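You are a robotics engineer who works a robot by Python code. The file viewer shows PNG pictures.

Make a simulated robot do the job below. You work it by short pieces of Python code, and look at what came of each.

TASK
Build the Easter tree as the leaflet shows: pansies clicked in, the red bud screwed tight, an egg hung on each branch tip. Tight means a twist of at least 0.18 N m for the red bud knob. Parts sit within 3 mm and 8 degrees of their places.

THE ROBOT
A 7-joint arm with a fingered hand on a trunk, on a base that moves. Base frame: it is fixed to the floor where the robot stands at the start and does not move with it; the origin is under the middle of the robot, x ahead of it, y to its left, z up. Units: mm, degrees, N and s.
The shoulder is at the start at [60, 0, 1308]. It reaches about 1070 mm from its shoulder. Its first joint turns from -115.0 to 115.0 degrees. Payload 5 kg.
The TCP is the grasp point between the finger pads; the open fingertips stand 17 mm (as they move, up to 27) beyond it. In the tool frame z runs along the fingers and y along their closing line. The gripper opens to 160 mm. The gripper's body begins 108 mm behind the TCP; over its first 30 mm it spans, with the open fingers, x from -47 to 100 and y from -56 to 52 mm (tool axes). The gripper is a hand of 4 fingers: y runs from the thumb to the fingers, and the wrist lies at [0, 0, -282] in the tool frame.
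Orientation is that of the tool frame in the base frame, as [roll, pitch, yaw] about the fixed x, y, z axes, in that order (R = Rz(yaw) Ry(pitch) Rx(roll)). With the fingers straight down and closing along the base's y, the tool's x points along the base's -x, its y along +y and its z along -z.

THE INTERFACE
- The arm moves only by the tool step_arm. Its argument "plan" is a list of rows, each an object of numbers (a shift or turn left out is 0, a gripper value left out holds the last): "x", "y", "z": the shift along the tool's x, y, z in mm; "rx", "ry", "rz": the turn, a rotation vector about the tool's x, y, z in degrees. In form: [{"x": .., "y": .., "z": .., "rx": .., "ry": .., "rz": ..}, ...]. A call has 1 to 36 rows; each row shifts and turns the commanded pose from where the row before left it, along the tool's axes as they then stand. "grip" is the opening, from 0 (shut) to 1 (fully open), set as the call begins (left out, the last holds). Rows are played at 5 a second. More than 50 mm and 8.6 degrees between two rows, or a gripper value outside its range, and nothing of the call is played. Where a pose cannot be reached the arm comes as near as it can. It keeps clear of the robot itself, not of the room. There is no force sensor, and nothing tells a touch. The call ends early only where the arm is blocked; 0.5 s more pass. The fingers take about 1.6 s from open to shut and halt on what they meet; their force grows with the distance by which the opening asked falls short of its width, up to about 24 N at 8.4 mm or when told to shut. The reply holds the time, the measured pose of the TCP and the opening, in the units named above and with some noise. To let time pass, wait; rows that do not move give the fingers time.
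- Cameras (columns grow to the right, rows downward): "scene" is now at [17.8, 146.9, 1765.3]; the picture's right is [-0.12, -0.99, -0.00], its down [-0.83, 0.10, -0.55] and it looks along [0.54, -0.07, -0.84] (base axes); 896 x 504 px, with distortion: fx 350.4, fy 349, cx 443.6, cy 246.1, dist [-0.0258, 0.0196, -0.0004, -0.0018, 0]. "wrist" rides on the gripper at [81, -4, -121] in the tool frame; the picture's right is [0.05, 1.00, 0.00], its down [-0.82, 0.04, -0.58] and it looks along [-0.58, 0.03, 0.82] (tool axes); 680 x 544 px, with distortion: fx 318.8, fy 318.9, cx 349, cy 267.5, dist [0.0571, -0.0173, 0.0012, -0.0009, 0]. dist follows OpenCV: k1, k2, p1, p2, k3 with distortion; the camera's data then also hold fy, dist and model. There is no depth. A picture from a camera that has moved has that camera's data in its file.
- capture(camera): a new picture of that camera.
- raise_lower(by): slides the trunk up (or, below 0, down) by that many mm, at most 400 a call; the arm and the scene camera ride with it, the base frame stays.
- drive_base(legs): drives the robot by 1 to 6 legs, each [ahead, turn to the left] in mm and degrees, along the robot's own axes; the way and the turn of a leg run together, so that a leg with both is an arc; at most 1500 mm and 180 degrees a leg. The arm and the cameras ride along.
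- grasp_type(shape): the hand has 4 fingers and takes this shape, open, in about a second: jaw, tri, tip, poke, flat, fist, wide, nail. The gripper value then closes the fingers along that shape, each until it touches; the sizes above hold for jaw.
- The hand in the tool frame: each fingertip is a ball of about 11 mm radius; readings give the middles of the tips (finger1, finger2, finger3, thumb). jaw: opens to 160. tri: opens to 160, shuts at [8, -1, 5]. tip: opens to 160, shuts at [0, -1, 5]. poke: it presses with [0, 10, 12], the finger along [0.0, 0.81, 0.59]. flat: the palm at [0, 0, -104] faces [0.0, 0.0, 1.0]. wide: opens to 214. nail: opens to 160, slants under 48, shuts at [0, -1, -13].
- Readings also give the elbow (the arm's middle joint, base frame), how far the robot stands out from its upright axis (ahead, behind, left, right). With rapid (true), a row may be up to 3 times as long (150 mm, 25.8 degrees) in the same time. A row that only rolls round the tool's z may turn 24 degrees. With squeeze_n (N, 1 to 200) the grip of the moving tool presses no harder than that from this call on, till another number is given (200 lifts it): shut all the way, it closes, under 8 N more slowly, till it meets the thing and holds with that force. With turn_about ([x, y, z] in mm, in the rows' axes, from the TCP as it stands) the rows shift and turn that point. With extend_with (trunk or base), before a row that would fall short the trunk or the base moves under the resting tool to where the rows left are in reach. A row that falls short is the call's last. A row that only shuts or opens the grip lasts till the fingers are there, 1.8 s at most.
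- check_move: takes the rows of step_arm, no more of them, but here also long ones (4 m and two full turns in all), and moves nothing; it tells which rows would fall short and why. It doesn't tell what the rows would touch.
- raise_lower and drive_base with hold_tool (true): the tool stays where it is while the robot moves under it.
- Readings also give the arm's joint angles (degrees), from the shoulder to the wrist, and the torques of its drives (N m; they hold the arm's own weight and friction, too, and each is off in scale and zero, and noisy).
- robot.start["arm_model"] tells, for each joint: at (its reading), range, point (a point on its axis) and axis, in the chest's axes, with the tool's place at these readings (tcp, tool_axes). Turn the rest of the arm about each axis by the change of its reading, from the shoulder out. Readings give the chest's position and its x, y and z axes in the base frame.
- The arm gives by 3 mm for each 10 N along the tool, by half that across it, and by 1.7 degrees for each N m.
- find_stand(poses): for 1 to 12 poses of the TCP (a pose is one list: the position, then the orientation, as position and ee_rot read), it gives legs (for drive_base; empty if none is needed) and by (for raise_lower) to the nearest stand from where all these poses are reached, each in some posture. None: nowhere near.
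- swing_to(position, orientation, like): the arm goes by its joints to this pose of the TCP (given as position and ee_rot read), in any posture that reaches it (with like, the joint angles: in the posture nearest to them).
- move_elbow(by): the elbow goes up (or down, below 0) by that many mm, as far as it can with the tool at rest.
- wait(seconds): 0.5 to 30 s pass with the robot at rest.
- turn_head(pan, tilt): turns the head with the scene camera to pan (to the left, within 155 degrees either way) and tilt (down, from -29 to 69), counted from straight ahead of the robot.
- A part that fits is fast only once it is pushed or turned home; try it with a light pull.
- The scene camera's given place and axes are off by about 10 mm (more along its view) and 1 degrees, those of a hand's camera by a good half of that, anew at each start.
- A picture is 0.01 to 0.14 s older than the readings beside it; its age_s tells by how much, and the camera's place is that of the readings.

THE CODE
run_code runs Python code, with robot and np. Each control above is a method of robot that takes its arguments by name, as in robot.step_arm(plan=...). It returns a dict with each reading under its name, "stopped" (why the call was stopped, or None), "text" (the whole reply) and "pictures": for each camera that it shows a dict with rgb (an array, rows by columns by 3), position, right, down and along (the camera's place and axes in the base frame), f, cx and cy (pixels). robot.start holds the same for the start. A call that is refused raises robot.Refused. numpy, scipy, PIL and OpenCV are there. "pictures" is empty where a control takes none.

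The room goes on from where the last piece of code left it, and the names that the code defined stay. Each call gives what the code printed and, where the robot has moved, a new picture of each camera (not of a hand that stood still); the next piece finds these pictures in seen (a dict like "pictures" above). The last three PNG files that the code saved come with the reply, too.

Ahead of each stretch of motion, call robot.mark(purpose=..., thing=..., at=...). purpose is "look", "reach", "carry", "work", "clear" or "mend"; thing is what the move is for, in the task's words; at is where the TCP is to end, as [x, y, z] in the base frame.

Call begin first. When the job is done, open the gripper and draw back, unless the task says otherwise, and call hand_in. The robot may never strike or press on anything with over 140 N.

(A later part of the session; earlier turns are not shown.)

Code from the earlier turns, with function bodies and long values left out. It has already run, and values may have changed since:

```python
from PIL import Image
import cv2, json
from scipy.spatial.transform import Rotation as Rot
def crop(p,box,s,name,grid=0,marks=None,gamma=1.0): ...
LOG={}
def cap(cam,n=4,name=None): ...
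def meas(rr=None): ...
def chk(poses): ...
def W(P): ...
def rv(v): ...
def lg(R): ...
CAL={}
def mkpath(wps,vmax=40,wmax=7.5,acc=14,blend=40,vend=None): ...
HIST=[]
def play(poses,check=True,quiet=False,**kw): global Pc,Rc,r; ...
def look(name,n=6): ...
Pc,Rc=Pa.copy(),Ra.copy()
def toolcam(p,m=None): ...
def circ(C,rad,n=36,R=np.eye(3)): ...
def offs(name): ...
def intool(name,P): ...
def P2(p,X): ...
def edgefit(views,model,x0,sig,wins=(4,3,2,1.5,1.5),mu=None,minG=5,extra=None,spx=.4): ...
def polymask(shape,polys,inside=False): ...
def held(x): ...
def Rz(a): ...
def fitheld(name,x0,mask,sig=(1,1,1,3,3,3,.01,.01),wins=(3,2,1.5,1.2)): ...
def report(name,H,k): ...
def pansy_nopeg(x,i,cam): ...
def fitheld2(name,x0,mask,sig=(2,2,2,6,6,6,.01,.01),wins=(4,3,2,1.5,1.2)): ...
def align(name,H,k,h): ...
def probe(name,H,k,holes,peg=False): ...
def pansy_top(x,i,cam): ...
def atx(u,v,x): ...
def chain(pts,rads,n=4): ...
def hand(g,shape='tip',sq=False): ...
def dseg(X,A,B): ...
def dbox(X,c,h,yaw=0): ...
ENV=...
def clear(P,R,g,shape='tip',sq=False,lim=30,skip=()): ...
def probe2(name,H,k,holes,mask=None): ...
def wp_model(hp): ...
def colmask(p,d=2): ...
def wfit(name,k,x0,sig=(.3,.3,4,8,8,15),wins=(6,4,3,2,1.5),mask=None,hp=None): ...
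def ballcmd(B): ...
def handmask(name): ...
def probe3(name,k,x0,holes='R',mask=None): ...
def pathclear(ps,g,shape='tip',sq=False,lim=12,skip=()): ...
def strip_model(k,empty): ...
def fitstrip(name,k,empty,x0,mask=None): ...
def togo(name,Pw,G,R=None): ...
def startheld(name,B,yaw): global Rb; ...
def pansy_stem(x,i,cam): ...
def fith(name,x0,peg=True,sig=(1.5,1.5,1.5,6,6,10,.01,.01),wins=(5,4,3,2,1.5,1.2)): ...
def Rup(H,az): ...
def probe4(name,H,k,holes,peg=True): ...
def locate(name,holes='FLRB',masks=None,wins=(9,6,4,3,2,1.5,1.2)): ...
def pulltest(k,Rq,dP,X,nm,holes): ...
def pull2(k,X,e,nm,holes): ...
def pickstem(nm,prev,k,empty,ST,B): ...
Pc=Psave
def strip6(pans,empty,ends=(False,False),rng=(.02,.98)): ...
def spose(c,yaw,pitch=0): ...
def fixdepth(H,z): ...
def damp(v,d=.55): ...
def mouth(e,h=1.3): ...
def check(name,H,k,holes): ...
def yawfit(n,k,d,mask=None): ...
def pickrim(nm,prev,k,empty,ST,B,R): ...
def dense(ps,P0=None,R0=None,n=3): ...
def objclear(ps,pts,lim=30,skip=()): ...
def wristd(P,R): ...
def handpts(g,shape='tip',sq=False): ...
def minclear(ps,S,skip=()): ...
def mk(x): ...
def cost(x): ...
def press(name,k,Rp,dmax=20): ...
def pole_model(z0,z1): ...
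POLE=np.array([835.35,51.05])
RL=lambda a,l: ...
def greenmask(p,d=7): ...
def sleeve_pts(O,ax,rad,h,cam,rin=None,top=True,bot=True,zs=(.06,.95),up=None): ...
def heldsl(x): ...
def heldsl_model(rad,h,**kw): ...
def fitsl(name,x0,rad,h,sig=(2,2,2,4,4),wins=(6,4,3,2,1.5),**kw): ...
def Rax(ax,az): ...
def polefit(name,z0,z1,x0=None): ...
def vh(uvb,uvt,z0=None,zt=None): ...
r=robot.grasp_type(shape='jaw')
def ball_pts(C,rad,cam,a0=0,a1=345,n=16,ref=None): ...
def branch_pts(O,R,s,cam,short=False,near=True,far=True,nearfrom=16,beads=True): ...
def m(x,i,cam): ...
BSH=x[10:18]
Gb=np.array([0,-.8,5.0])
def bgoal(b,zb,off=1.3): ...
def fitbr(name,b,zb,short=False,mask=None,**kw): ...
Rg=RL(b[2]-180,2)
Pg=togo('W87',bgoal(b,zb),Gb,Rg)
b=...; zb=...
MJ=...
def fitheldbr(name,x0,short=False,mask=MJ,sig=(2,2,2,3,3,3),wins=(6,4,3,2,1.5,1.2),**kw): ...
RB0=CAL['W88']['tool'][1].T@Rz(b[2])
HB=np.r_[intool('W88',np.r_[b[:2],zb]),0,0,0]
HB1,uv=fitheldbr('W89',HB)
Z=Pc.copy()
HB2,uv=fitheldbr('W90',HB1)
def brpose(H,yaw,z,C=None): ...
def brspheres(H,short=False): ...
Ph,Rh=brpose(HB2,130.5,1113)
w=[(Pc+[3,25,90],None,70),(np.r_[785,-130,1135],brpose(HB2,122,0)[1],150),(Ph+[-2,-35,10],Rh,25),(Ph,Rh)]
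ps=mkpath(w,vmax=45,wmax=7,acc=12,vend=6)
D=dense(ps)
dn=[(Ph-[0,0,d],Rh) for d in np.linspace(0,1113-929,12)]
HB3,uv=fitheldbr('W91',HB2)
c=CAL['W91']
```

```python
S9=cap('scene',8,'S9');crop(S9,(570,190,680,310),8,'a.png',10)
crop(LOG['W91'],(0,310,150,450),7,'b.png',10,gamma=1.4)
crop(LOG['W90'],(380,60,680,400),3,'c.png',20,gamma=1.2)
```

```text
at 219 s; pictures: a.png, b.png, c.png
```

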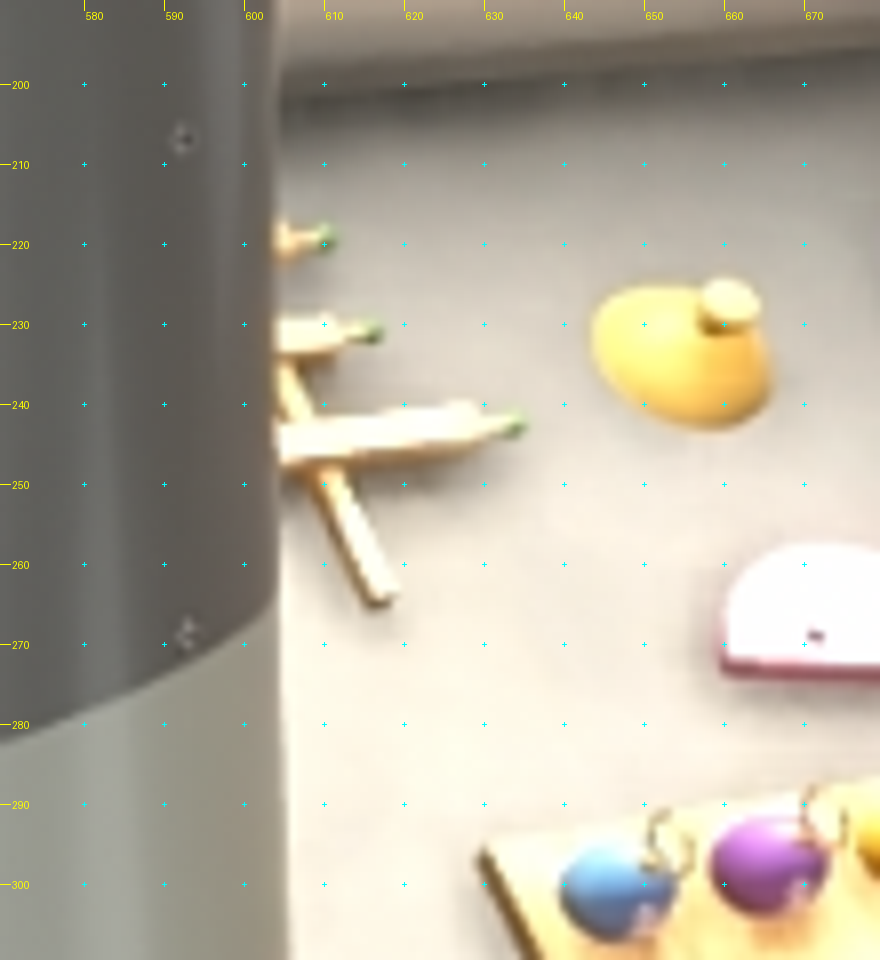

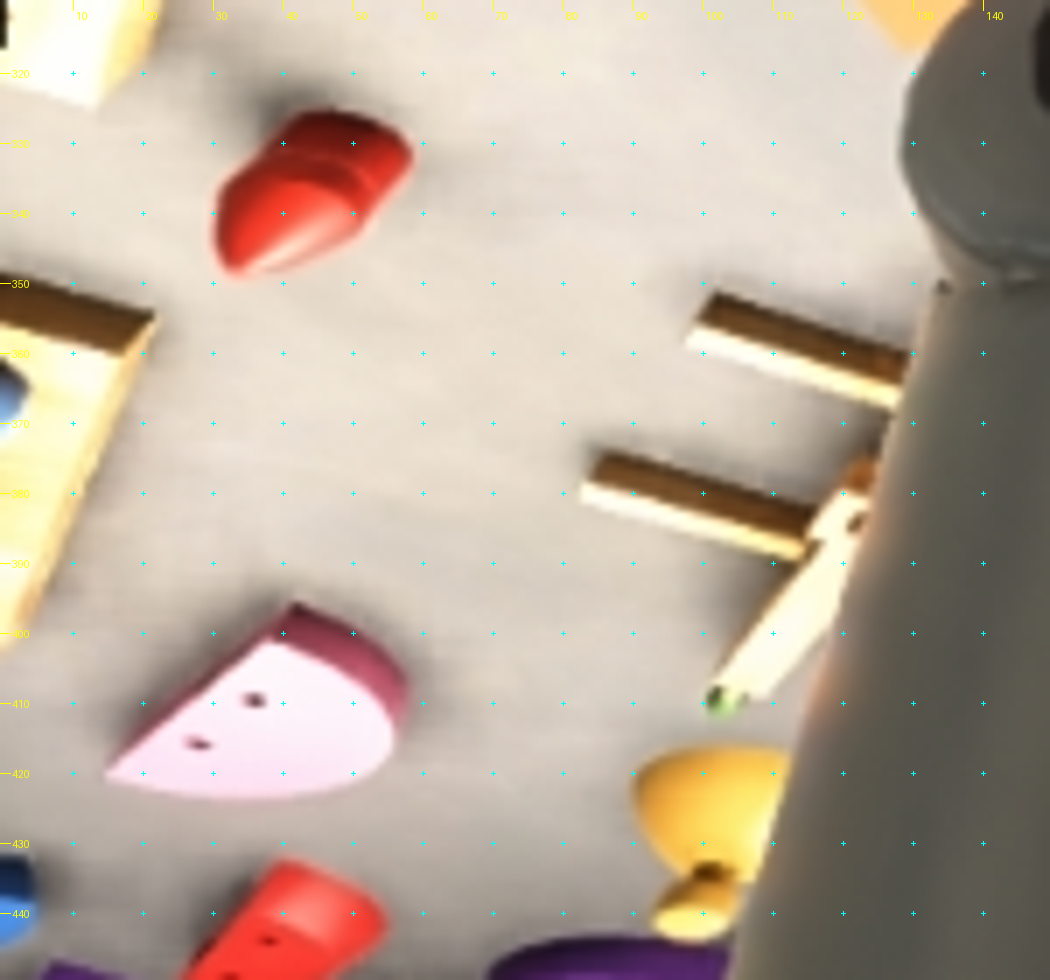

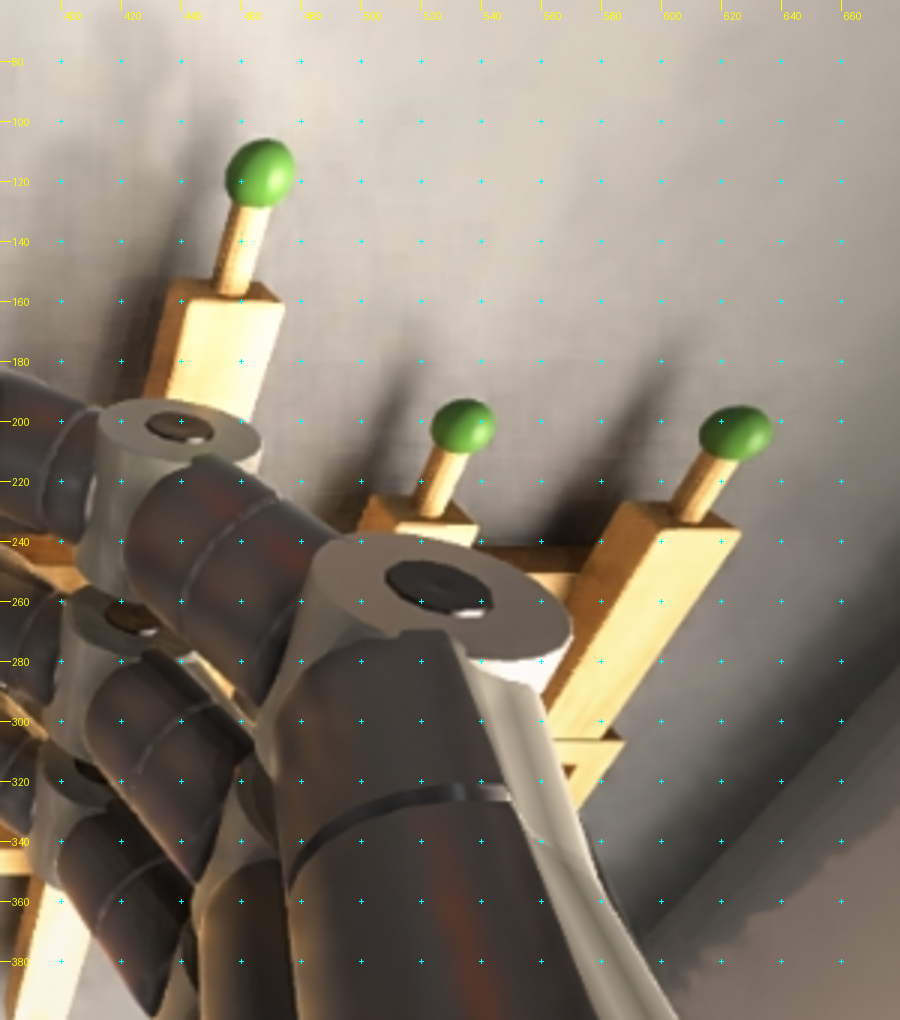

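```python
MB=polymask((544,680),[[(332,110),(368,110),(372,180),(500,170),(680,300),(680,544),(0,544),(100,300),(240,235),(318,225),(318,160),(332,160)]])
uv=locate('W91','',masks=[MB]);P,R=CAL['W91']['tool'];hub=P+R@HB3[:3];print(hub,Rot.from_matrix(R@RB0@rv(HB3[3:])).as_euler('xyz',degrees=True))
crop(CAL['W91'],(230,60,430,260),4,'b.png',20,marks=uv)
dP,dr=offs('W91');Rn=rv(-dr)@brpose(HB3,130.6,0)[1]
Pn=togo('W91',np.r_[POLE,1085.5],HB3[:3],Rn);print(Pn-Pc,lg(Rn@Rc.T))
ps=mkpath([(Pn+[0,0,14],Rn),(Pn,Rn)],vmax=9,acc=5,vend=3,blend=6);play(ps)
look('W92',8);HB4,uv=fitheldbr('W92',HB3)
c=CAL['W92'];crop(c,(310,320,370,380),14,'a.png',10,marks=np.vstack([uv,P2(c,np.array([[*POLE,z] for z in(1094,)]))]))
```

```text
[835.41, 51.02, 834.76, -4.31, 74.38, 51.82, 3.39, 6.0] [(76, 120, 0.1)] [[0.1, -1.66, -1.75, 0.0, -0.0, -0.04]]
[ 835.1   48.2 1111.2] [ -0.5  -0.4 130. ]
[ -0.2   2.5 -26.1] [-0.6  0.1  0.6]
t 220.7 6 rows; cmd [ 794.6  101.5 1095.2] err [0.2 0.4 0.5] [0.24, -0.15, -0.33] open 10.9 q [0.5, 35.7, 37.9, 104.4, -46.8, 54.3, -0.6] tips [-0.2, 15.6, 6.0] [0.5, -18.6, 4.1]
held [-62.53, -0.48, 10.6, 1.04, -0.65, 0.16] [0.1, 0.05, 0.13, 0.45, 0.08, 0.02] [(99, 124, 0.27)] hub [835.5, 53.1, 1087.8] roll,pitch,yaw [-0.1, -0.1, 130.6]
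at 221 s; pictures: scene, wrist, b.png, a.png
```

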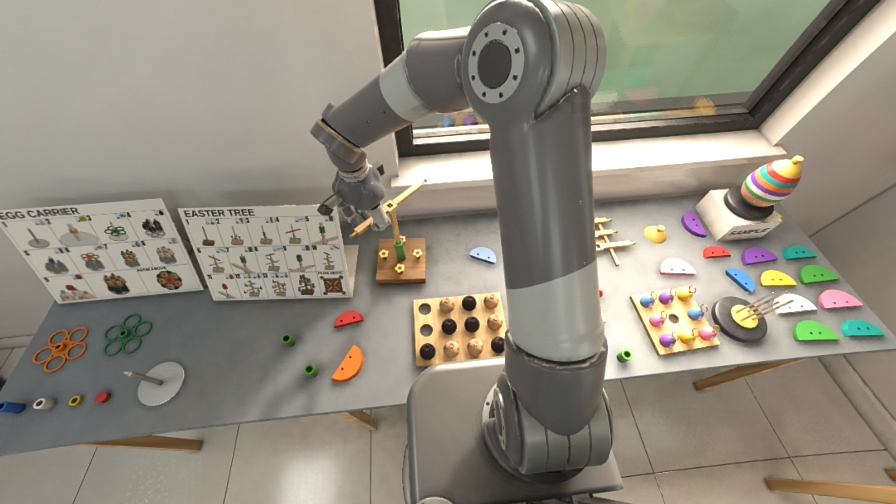

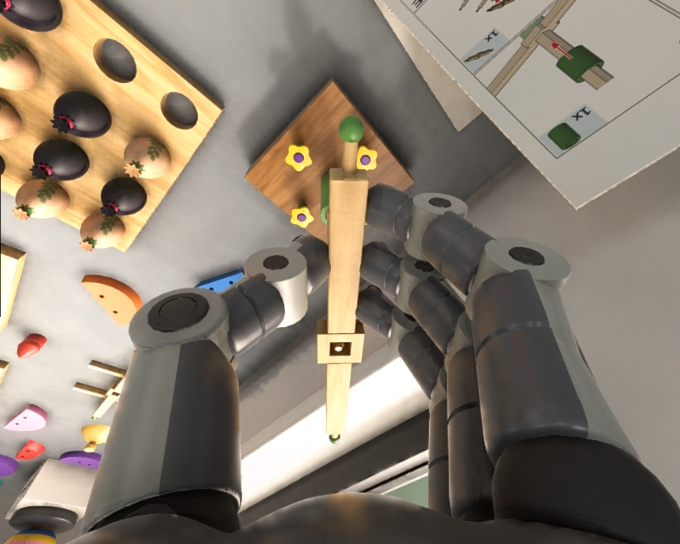

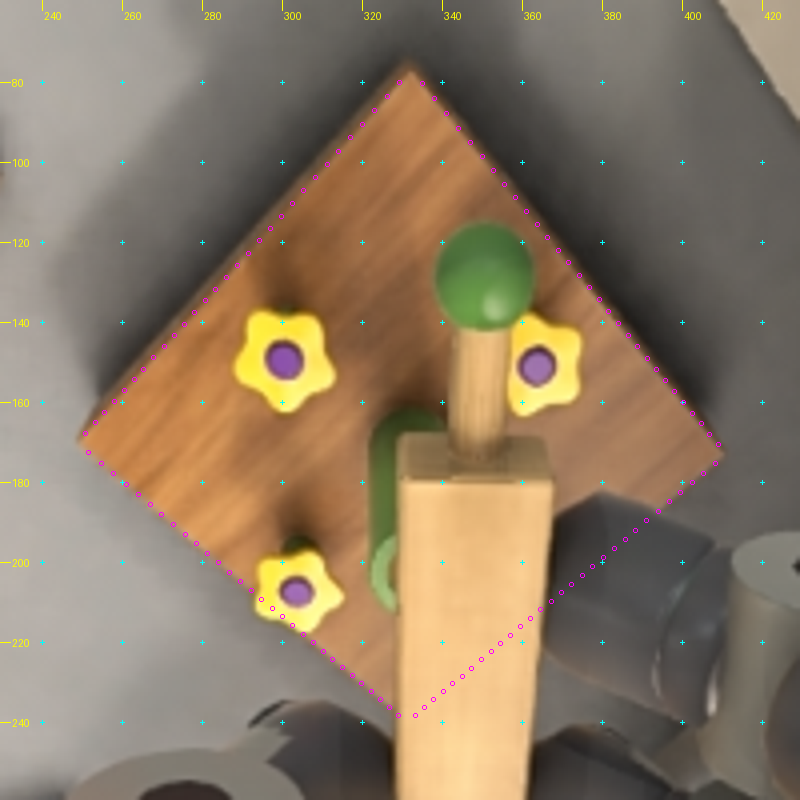

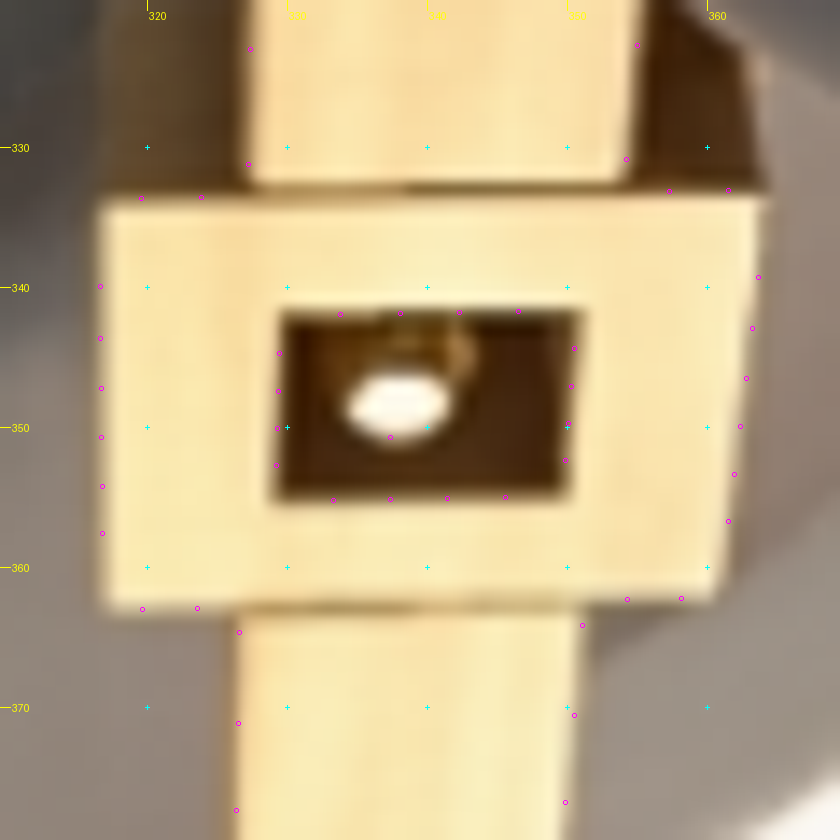

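```python
Z=Pc.copy();sh=Rc@np.array([-.5,-.8,0]);sh[2]=0
play([(Z+sh*min(1,d/3)-[0,0,d],Rc) for d in (1.5,4,7,10,14,18,22,22)])
look('W93',8);HB4,uv=fitheldbr('W93',HB3,mask=MJ&polymask((544,680),[[(324,338),(356,338),(356,400),(324,400)]]))
uvb=locate('W93','',masks=[MB])
c=CAL['W93'];pp=pole_model([1072],[1076])([*POLE,40.5,11.8],0,c)[0]
crop(c,(305,320,375,400),12,'a.png',10,marks=np.vstack([uv,P2(c,np.array([[*POLE,z] for z in(1093.5,)]))]))
```

```text
t 222.4 8 rows; cmd [ 794.3  100.6 1073.2] err [ 1.2  0.  -0.6] [0.1, -0.14, -0.24] open 10.9 q [0.2, 38.1, 37.5, 104.8, -49.1, 52.1, 2.3] tips [-0.2, 15.6, 6.0] [0.5, -18.6, 4.1]
held [-61.64, -1.31, 8.04, 1.13, -0.75, -0.63] [0.14, 0.06, 0.2, 0.58, 0.1, 0.03] [(63, 124, 0.38)] hub [834.5, 52.3, 1067.7] roll,pitch,yaw [0.1, -0.1, 129.8]
[835.41, 51.02, 834.76, -4.31, 74.38, 51.82, 3.39, 6.0] [(66, 120, 0.07)] [[1.05, -0.73, -1.7, 0.02, -0.01, -0.05]]
at 222 s; pictures: scene, wrist, a.png
```

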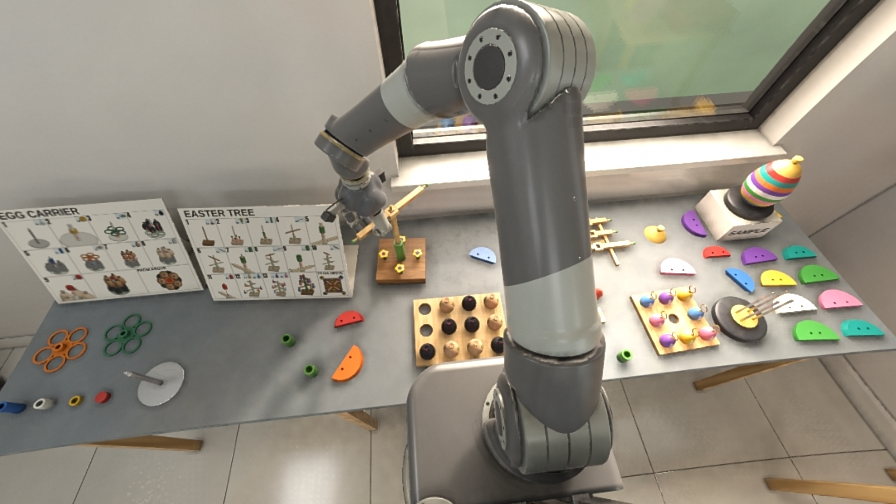

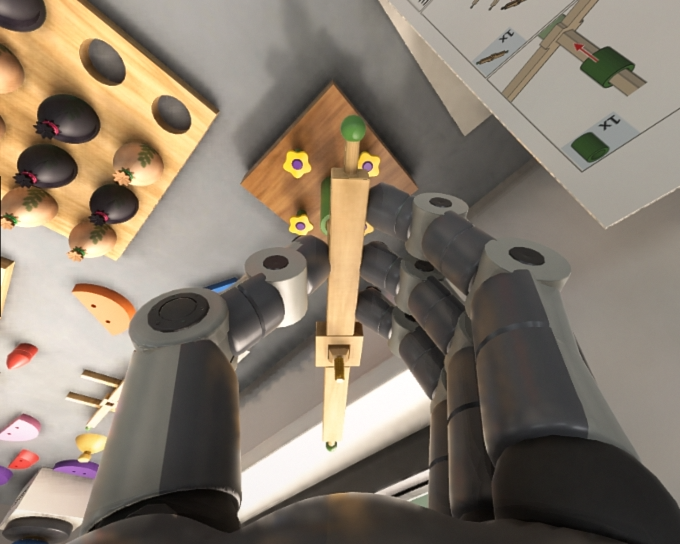

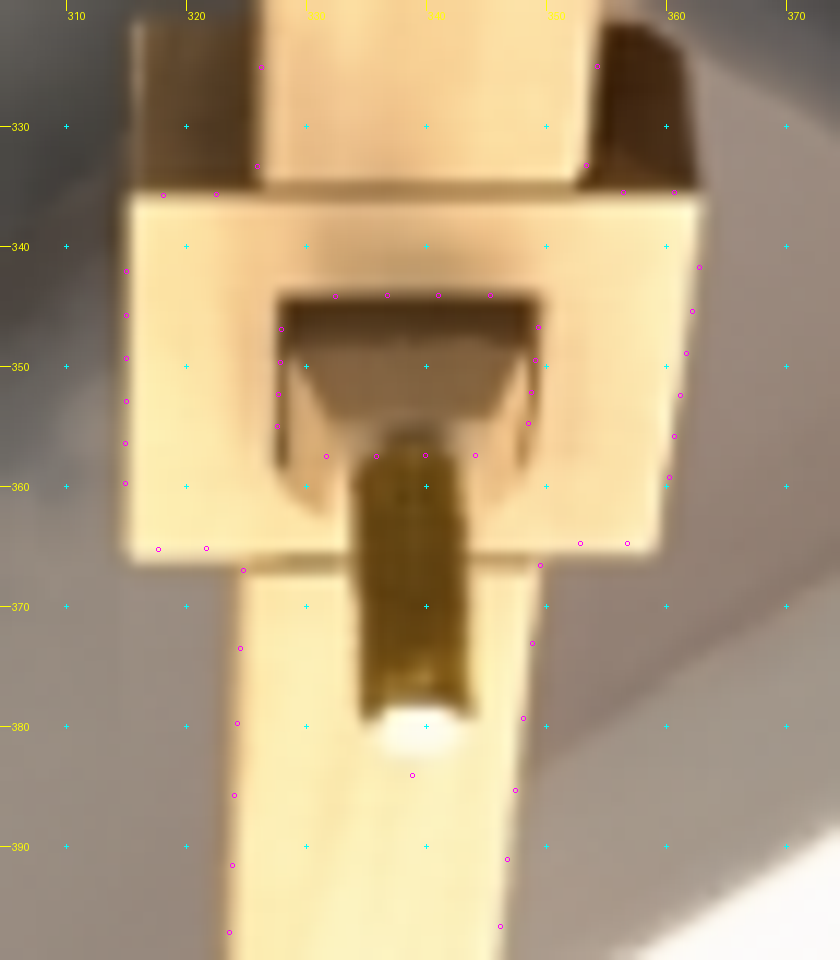

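```python
MJ2=MJ&polymask((544,680),[[(325,341),(352,341),(352,388),(325,388)]])
for x0 in (HB3,HB3+[0,-.8,-2.5,0,1.5,-.8],HB3+[0,-.8,-2.5,0,-2,-.8]):
    HB4,uv=fitheldbr('W93',x0,mask=MJ2,wins=(8,6,4,3,2,1.5,1.2))
ims=[crop(LOG[n],(300,100,400,460),3,None,20,marks=uv if n=='W93' else None) for n in('W92','W93')]
o=Image.new('RGB',(600,1080));[o.paste(im,(300*i,0)) for i,im in enumerate(ims)];o.save('a.png')
print(offs('W92'),offs('W93'),[h[2]['joint torques'] for h in HIST[-3:]])
```

```text
held [-62.7, -1.36, 8.5, 1.39, 1.07, -0.69] [0.11, 0.05, 0.16, 0.46, 0.09, 0.03] [(80, 124, 0.33)] hub [836.2, 50.7, 1065.6] roll,pitch,yaw [0.3, 1.7, 129.7]
held [-62.69, -1.36, 8.48, 1.4, 1.07, -0.69] [0.11, 0.05, 0.16, 0.46, 0.09, 0.03] [(80, 124, 0.33)] hub [836.2, 50.7, 1065.6] roll,pitch,yaw [0.3, 1.7, 129.7]
held [-62.69, -1.36, 8.46, 1.43, 1.04, -0.69] [0.11, 0.05, 0.16, 0.46, 0.09, 0.03] [(79, 124, 0.33)] hub [836.2, 50.7, 1065.6] roll,pitch,yaw [0.3, 1.7, 129.7]
(array([ 0.2, -0.4,  0.5]), array([ 0.2, -0.1, -0.2])) (array([ 1.9, -1.1, -1.9]), array([ 0.1, -0.1, -0.3])) [[1.69, -20.23, 5.41, -5.89, -0.07, -0.25, 0.06], [0.17, -20.28, 4.78, -5.75, -0.37, -0.29, -0.04], [-1.71, -20.36, 7.06, -5.41, 0.43, -0.2, 0.02]]
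at 222 s; pictures: a.png
```

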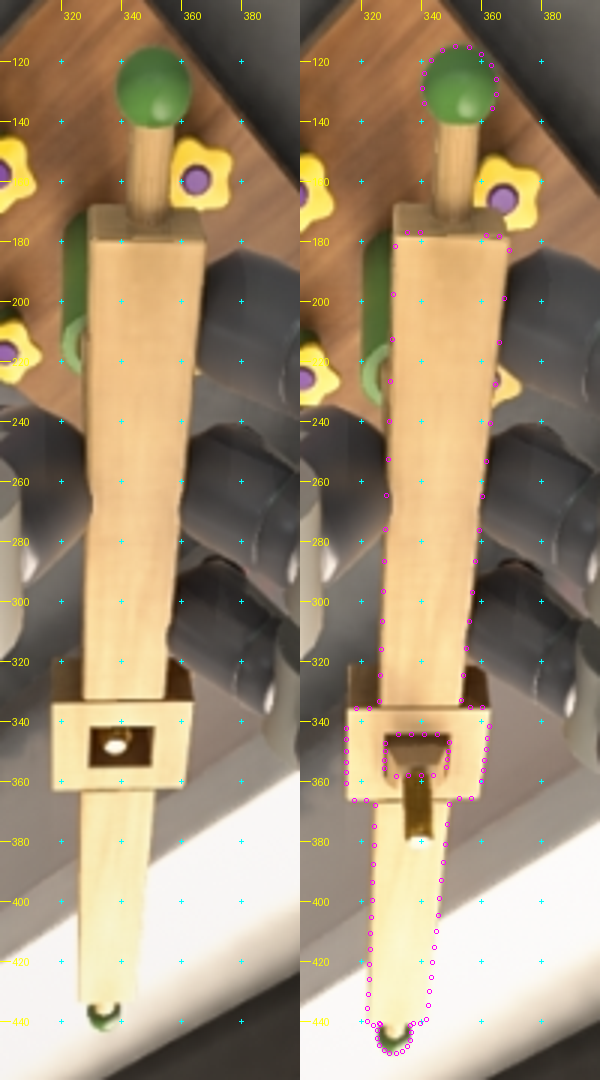

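```python
def about(H,dr,dz=0,sh=(0,0,0)):
    "turn the hand by the table-frame rotation vector dr about the hub, and shift"
    Rn=rv(dr)@Rc;return Pc+Rc@H[:3]-Rn@H[:3]+[0,0,dz]+np.array(sh,float),Rn
def level(name,H,yaw,extra=0):
    R=CAL[name]['tool'][1]@RB0@rv(H[3:6]);return lg(Rz(yaw)@rv([0,extra,0])@R.T)
dr=level('W93',HB4,130.3,-.3);print(dr)
Pn,Rn=about(HB4,dr)
play([(Pc+(Pn-Pc)*.5-[0,0,1],rv(dr*.5)@Rc)]+[(Pn-[0,0,d],Rn) for d in (4,10,18,27,33,35)])
look('W94',8);MJ3=MJ&polymask((544,680),[[(322,341),(354,341),(358,500),(320,500)]])
HB5,uv=fitheldbr('W94',HB4,mask=MJ3,wins=(8,6,4,3,2,1.5,1.2))
crop(LOG['W94'],(290,290,390,470),6,'a.png',10,marks=uv)
```

```text
[1.8 1.  0.6]
t 224.2 7 rows; cmd [ 793.9   99.9 1040.4] err [ 1.3 -0.4 -0.5] [0.06, 0.04, -0.05] open 10.5 q [0.8, 41.5, 36.7, 105.2, -48.7, 48.0, 2.3] tips [-0.2, 15.6, 6.0] [0.5, -18.6, 4.1]
held [-61.81, -0.71, 9.08, 1.08, -0.94, 0.04] [0.19, 0.08, 0.18, 0.55, 0.29, 0.05] [(40, 124, 0.26)] hub [834.9, 52.4, 1031.8] roll,pitch,yaw [-0.2, -2.4, 131.2]
at 224 s; pictures: scene, wrist, a.png
```

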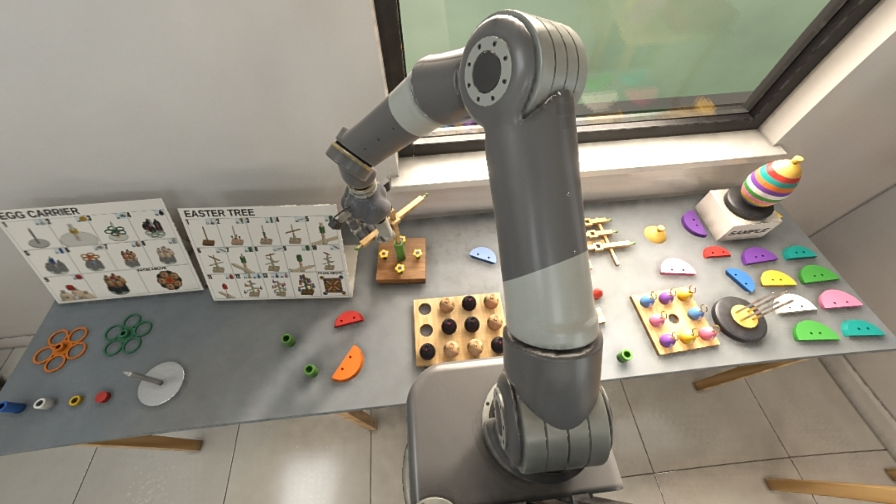

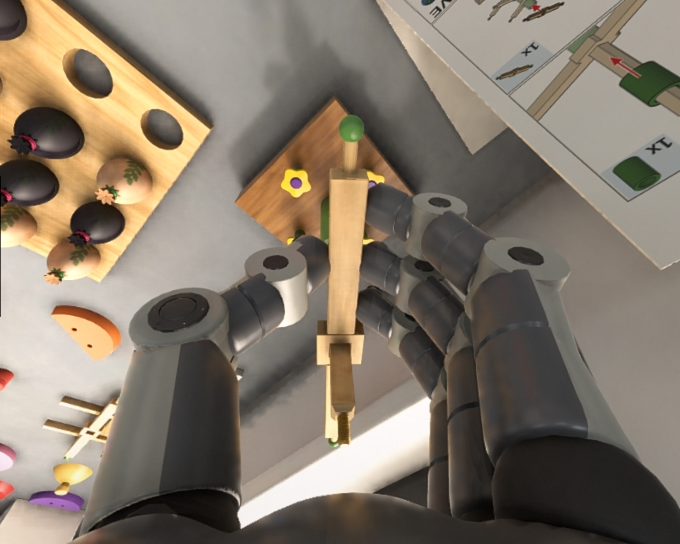

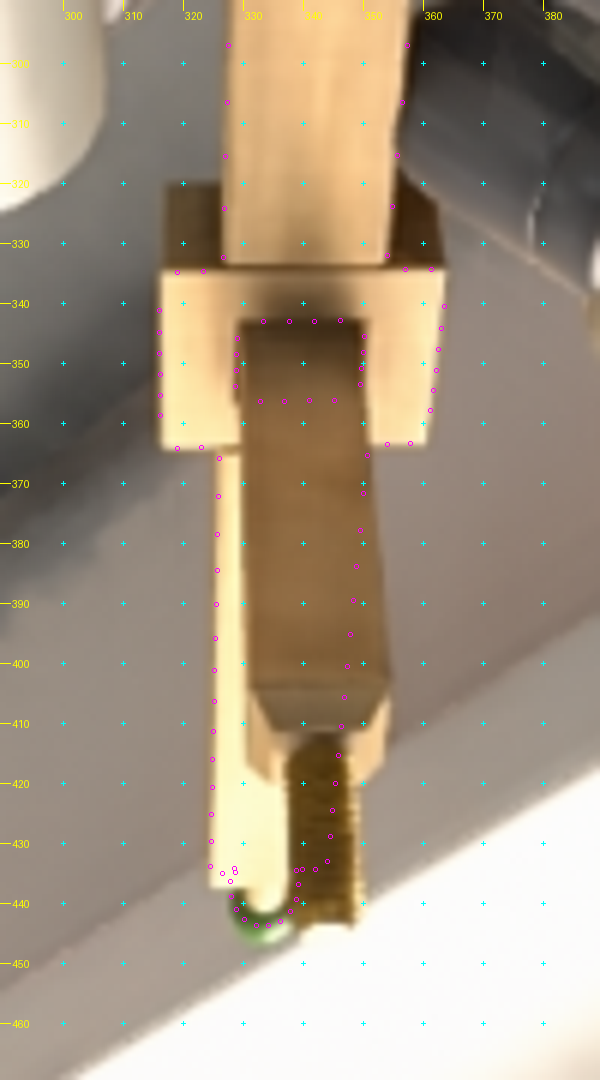

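```python
def polemask(name,H=None):
    c=CAL[name];X=np.array([np.r_[POLE,z]+Rz(40.5)@[a*h,b*h,0] for z,h in((zz,7.5) for zz in(max(CAL[name]['tool'][0][2]-4,0),1078)) for a in(1,-1) for b in(1,-1)]+list(circ(np.r_[POLE,1095],4.5,8)))
    X=X[(X-c['position'])@c['along']>30];uv=P2(c,X);return polymask((544,680),[cv2.convexHull(uv.astype(np.float32))[:,0].round()])
HB5,uv=fitheldbr('W94',HB3+[0,-.3,-1,0,.8,0],mask=MJ&polemask('W94'),wins=(4,3,2,1.5,1.2))
dr=level('W94',HB5,130.5,0);print(dr)
Pn,Rn=about(HB5,dr)
play([(Pc+(Pn-Pc)*.5-[0,0,3],rv(dr*.5)@Rc)]+[(Pn-[0,0,d],Rn) for d in (10,20,31,41,48,50)])
look('W95',8);HB6,uv=fitheldbr('W95',HB5,mask=MJ&polemask('W95'),wins=(6,4,3,2,1.5,1.2))
crop(LOG['W95'],(290,290,390,500),5,'a.png',10,marks=uv)
```

```text
held [-62.22, -0.61, 9.33, 0.78, -0.03, 0.03] [0.12, 0.06, 0.16, 0.5, 0.14, 0.03] [(56, 124, 0.29)] hub [835.2, 52.2, 1031.6] roll,pitch,yaw [-0.5, -1.4, 131.2]
[-1.4 -0.6 -0.7]
t 226.0 7 rows; cmd [794.5 100.6 988.8] err [ 0.5 -0.7  0.7] [0.2, -0.06, -0.34] open 10.4 q [-3.9, 46.1, 31.6, 104.7, -52.0, 43.0, 9.1] tips [-0.2, 15.6, 6.0] [0.5, -18.6, 4.1]
held [-61.83, -0.6, 8.95, 1.35, -1.01, 0.17] [0.17, 0.06, 0.17, 0.51, 0.24, 0.03] [(56, 124, 0.27)] hub [834.2, 51.9, 982.3] roll,pitch,yaw [0.5, -1.0, 130.5]
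at 226 s; pictures: scene, wrist, a.png
```

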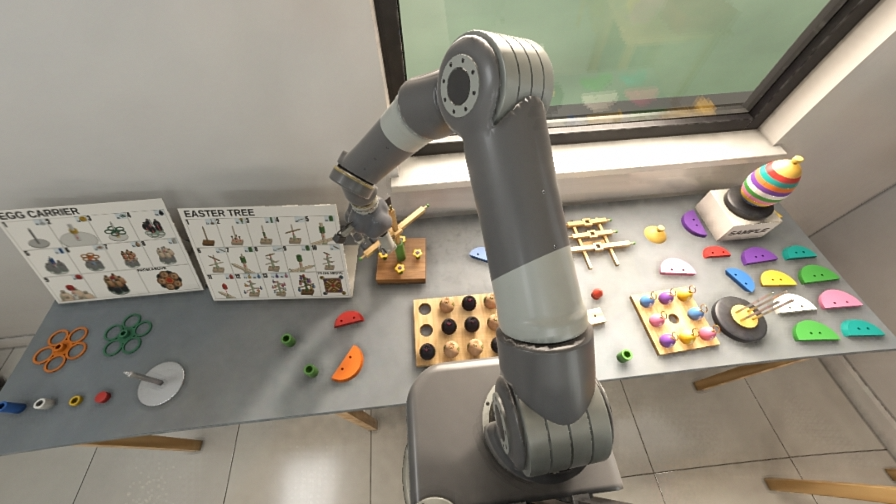

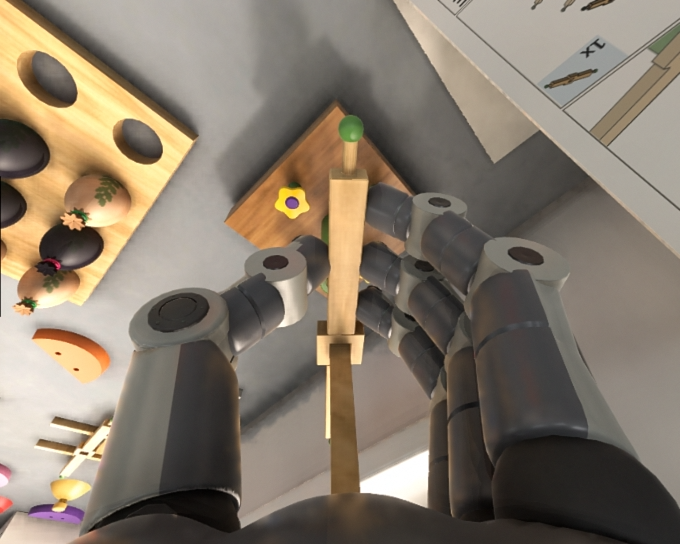

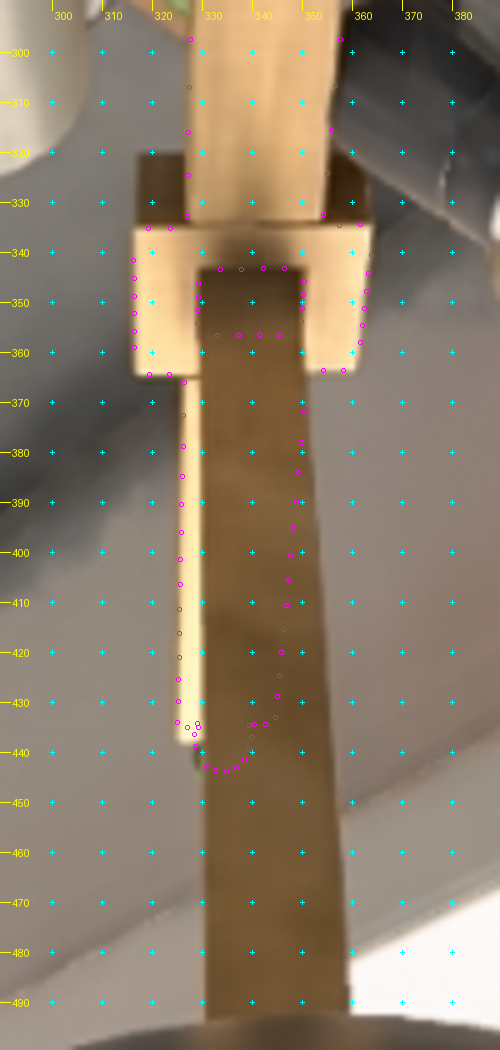

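```python
Z=Pc.copy();print(clear(Z-[0,0,52],Rc,12,'jaw',lim=25))
play([(Z-[0,0,d],Rc) for d in (4,12,21,28)]);assert (meas()[0]-Pc)[2]<2.5
play([(Z-[0,0,d],Rc) for d in (33,41,47,51,52.5)])
look('W96',8);HB7,uv=fitheldbr('W96',HB5,mask=MJ&polemask('W96'),wins=(6,4,3,2,1.5,1.2))
crop(LOG['W96'],(290,290,390,500),5,'a.png',10,marks=uv)
```

```text
{'f3-pole': 19.6, 'f3-stack': 20.4, 'body-pole': 13.5}
t 227.2 4 rows; cmd [794.5 100.6 960.8] err [-0.5 -0.5 -2.4] [-0.0, 0.03, -0.25] open 10.4 q [-5.5, 49.1, 29.3, 104.0, -53.2, 40.1, 11.5] tips [-0.2, 15.6, 6.0] [0.5, -18.6, 4.1]
t 228.6 5 rows; cmd [794.5 100.6 936.3] err [ 0.  -0.7 -1.1] [-0.0, 0.03, -0.25] open 10.4 q [-6.4, 51.8, 28.3, 103.3, -55.4, 38.2, 14.2] tips [-0.2, 15.6, 6.0] [0.5, -18.6, 4.1]
held [-62.46, -1.07, 8.11, 0.94, 1.04, -0.32] [0.12, 0.06, 0.16, 0.54, 0.17, 0.03] [(56, 124, 0.27)] hub [834.4, 51.5, 930.3] roll,pitch,yaw [0.1, 1.1, 130.0]
at 229 s; pictures: scene, wrist, a.png
```

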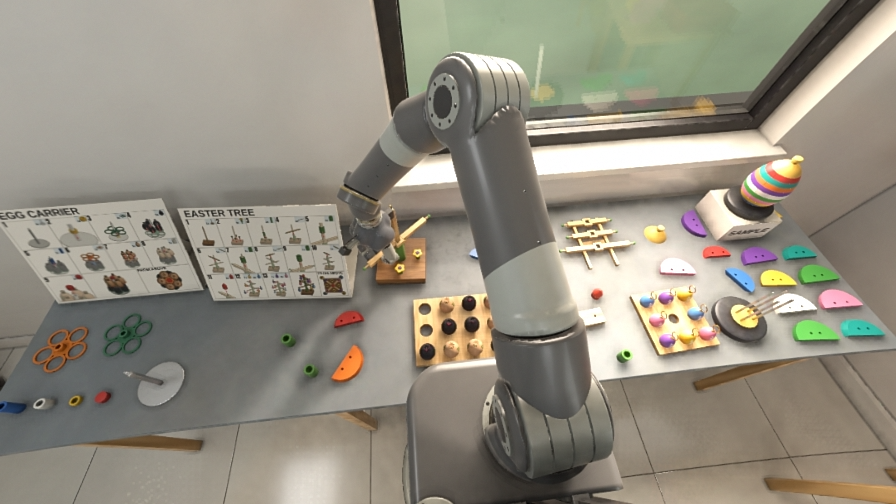

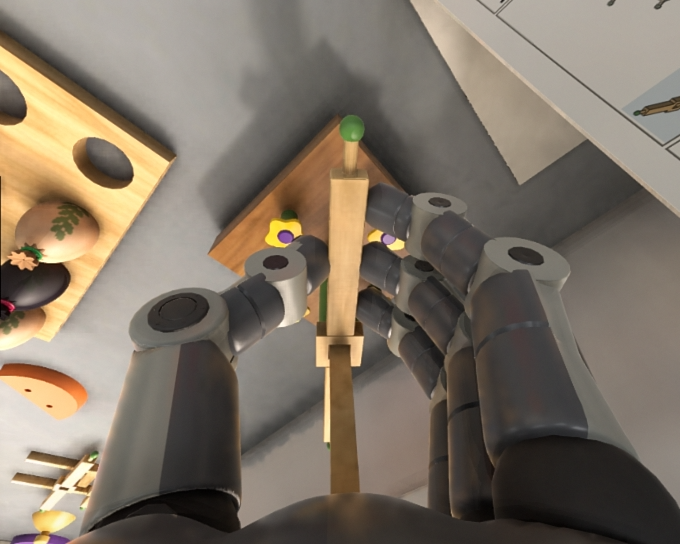

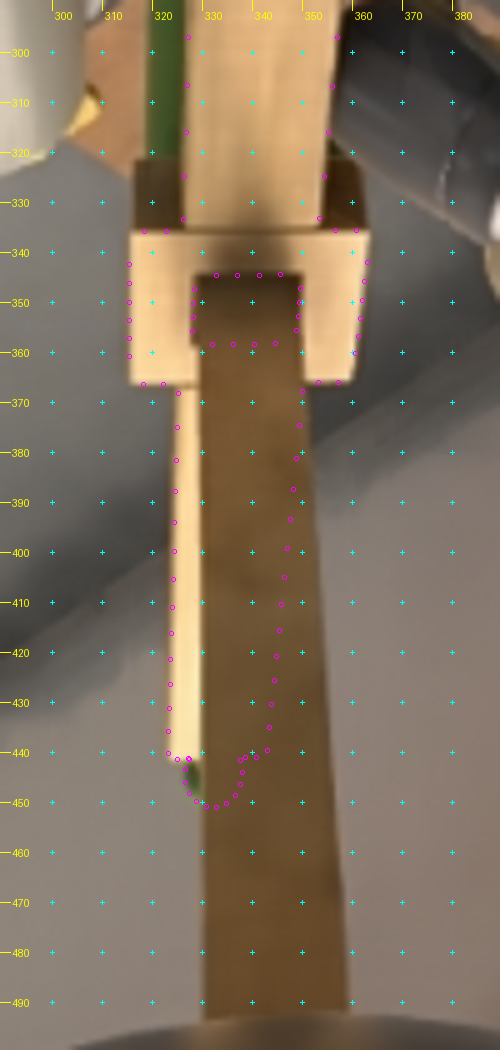

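```python
robot.mark(purpose='clear',thing='long branch',at=W(Pc+[-20,15,40]))
play([(Pc,Rc)],grip=41/160);print(r['fingertips'])
look('W97',8);MO=polymask((544,680),[[(378,175),(520,175),(520,400),(378,400)],[(230,228),(316,228),(316,292),(230,300)]])
locate('W97','',masks=[polymask((544,680),[[(332,110),(368,110),(374,180),(520,170),(680,300),(680,544),(0,544),(100,300),(230,235),(318,225),(326,160),(332,160)]])])
HB8,uv=fitheldbr('W97',HB3,mask=MO&polemask('W97'),wins=(6,4,3,2,1.5,1.2))
crop(LOG['W97'],(270,100,420,470),3,'a.png',20,marks=uv)
```

```text
t 229.9 1 rows; cmd [794.5 100.6 936.3] err [-1.6  0.1 -0.3] [0.14, 0.02, -0.24] open 40.6 q [-6.3, 51.8, 28.3, 103.4, -55.4, 38.0, 14.3] tips [-0.9, 31.3, 6.7] [0.0, -32.8, 3.8]
[[29.6, 30.5, 6.7], [-0.9, 31.3, 6.7], [-29.9, 31.6, 6.0], [0.0, -32.8, 3.8]]
[835.41, 51.02, 834.76, -4.31, 74.38, 51.82, 3.39, 6.0] [(27, 120, 0.07)] [[0.7, 0.04, 0.13, -0.0, -0.0, 0.01]]
held [-63.62, -0.69, 8.2, 0.12, 0.05, -0.05] [0.13, 0.06, 0.17, 0.55, 0.14, 0.03] [(77, 124, 0.21)] hub [835.4, 51.0, 930.4] roll,pitch,yaw [-0.7, 0.1, 130.3]
at 230 s; pictures: scene, wrist, a.png
```

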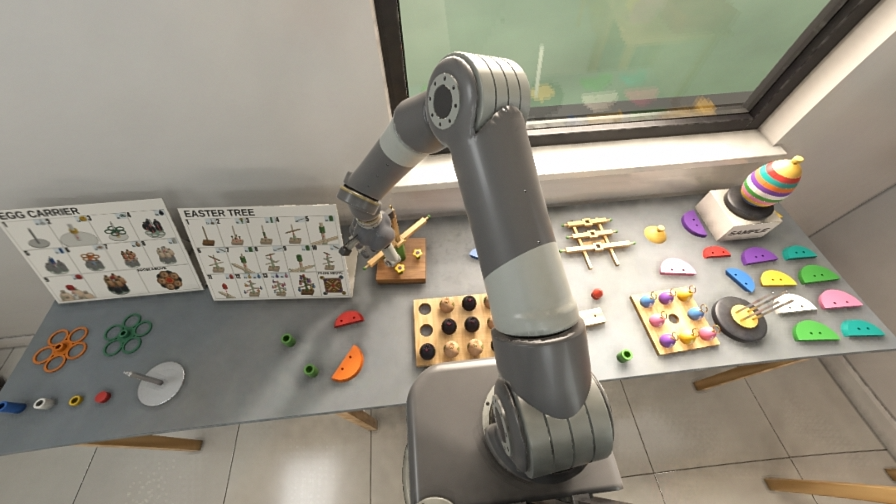

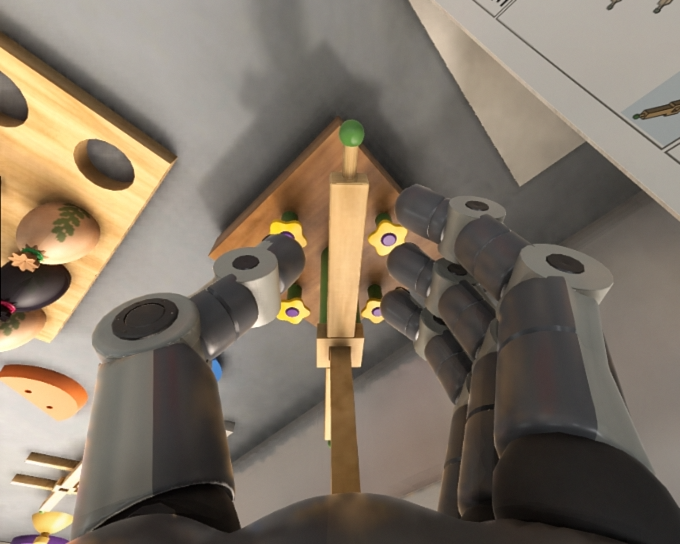

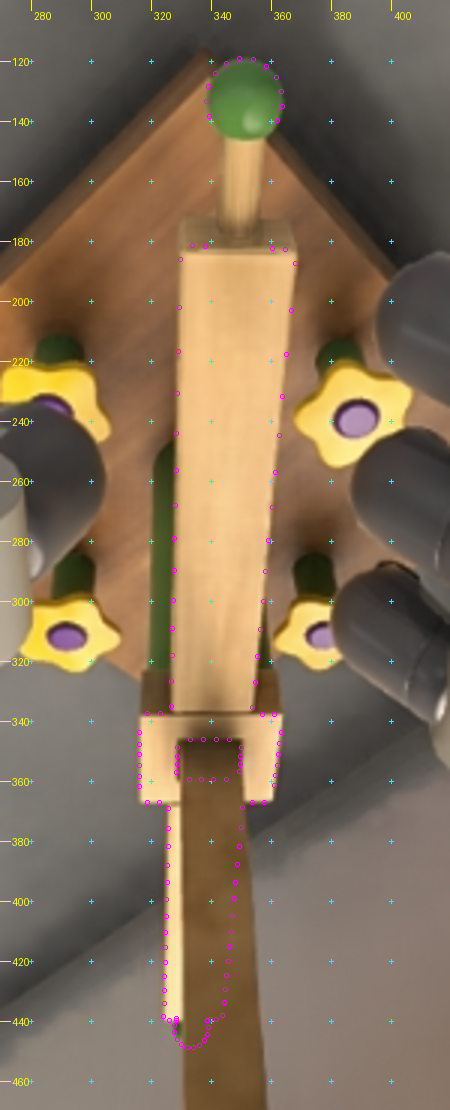

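```python
def brenv(z,yaw,L): 
    return lambda X:np.minimum(dbox(X,[*POLE,z],[L+5,8,6],yaw),dbox(X,[*POLE,z],[14,14,6],yaw))
ENV['b1']=brenv(929.5,130.5,126)
ENV['slB']=lambda X:dseg(X,[522,310,800],[522,310,823])-13.5
Rs_=RL(40,31);Gj=np.array([0,-.8,5.]);Pg=np.array([612,380,828.6])-Rs_@Gj;Ph=Pg+[-14,-12,42]
w=[(Pc+[-6,5,32],None,14),(np.r_[715,140,985],RL(-35,8),60),(np.r_[615,290,945],RL(15,24),80),(Ph,Rs_)]
ps=mkpath(w,vmax=42,wmax=8,acc=12,vend=7);D=dense(ps)
print(len(ps),pathclear(D,41,'jaw',lim=30),min(wristd(*a) for a in D),clear(Pg,Rs_,41,'jaw'),chk(ps))
```

```text
18 {'thumb-b1': 11.2, 'finger-b1': 13.7, 'f1-leaf': 27.4, 'f1-b1': 13.8, 'f3-pole': 28.0, 'f3-stack': 29.3, 'f3-b1': 13.7, 'body-pole': 14.0} 468.82728194689497 {'thumb-table': 15.6, 'finger-table': 18.4, 'f1-table': 2.9} every row is in reach
at 230 s; pictures: scene, wrist
```

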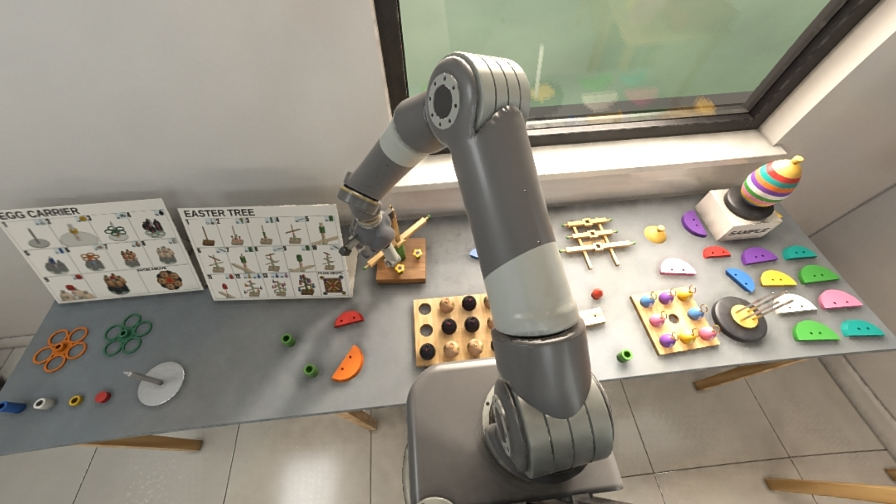

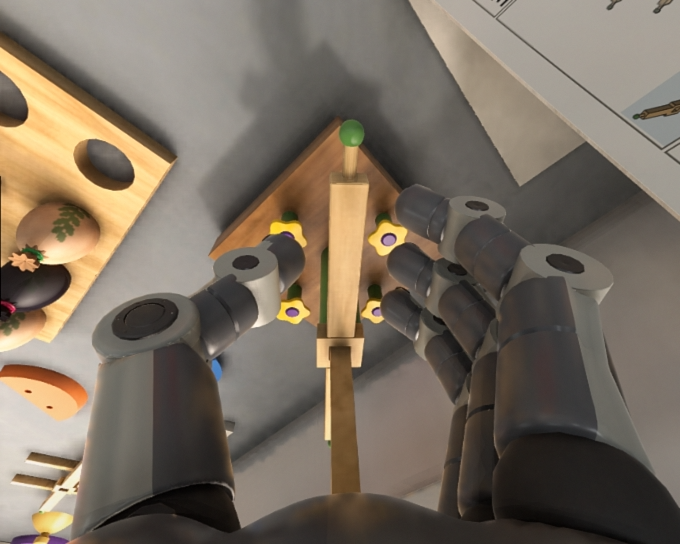

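```python
robot.mark(purpose='reach',thing='short sleeve',at=W(Pg))
play(ps)
look('W98',8);c=dict(CAL['W98']);print(P2(c,np.array([[612,380,800.],[612,380,836]])))
crop(c,(290,120,410,260),7,'a.png',10,gamma=.8)
```

```text
t 234.1 18 rows; cmd [595.6 366.8 874.9] err [ 0.9  1.5 -1.2] [-0.19, 0.1, -0.05] open 40.6 q [-49.1, 58.4, 18.8, 111.2, -140.5, 33.7, 45.5] tips [-0.9, 31.3, 6.7] [0.0, -32.8, 3.8]
[[342.7 175.3]
 [342.6 224. ]]
at 234 s; pictures: scene, wrist, a.png
```

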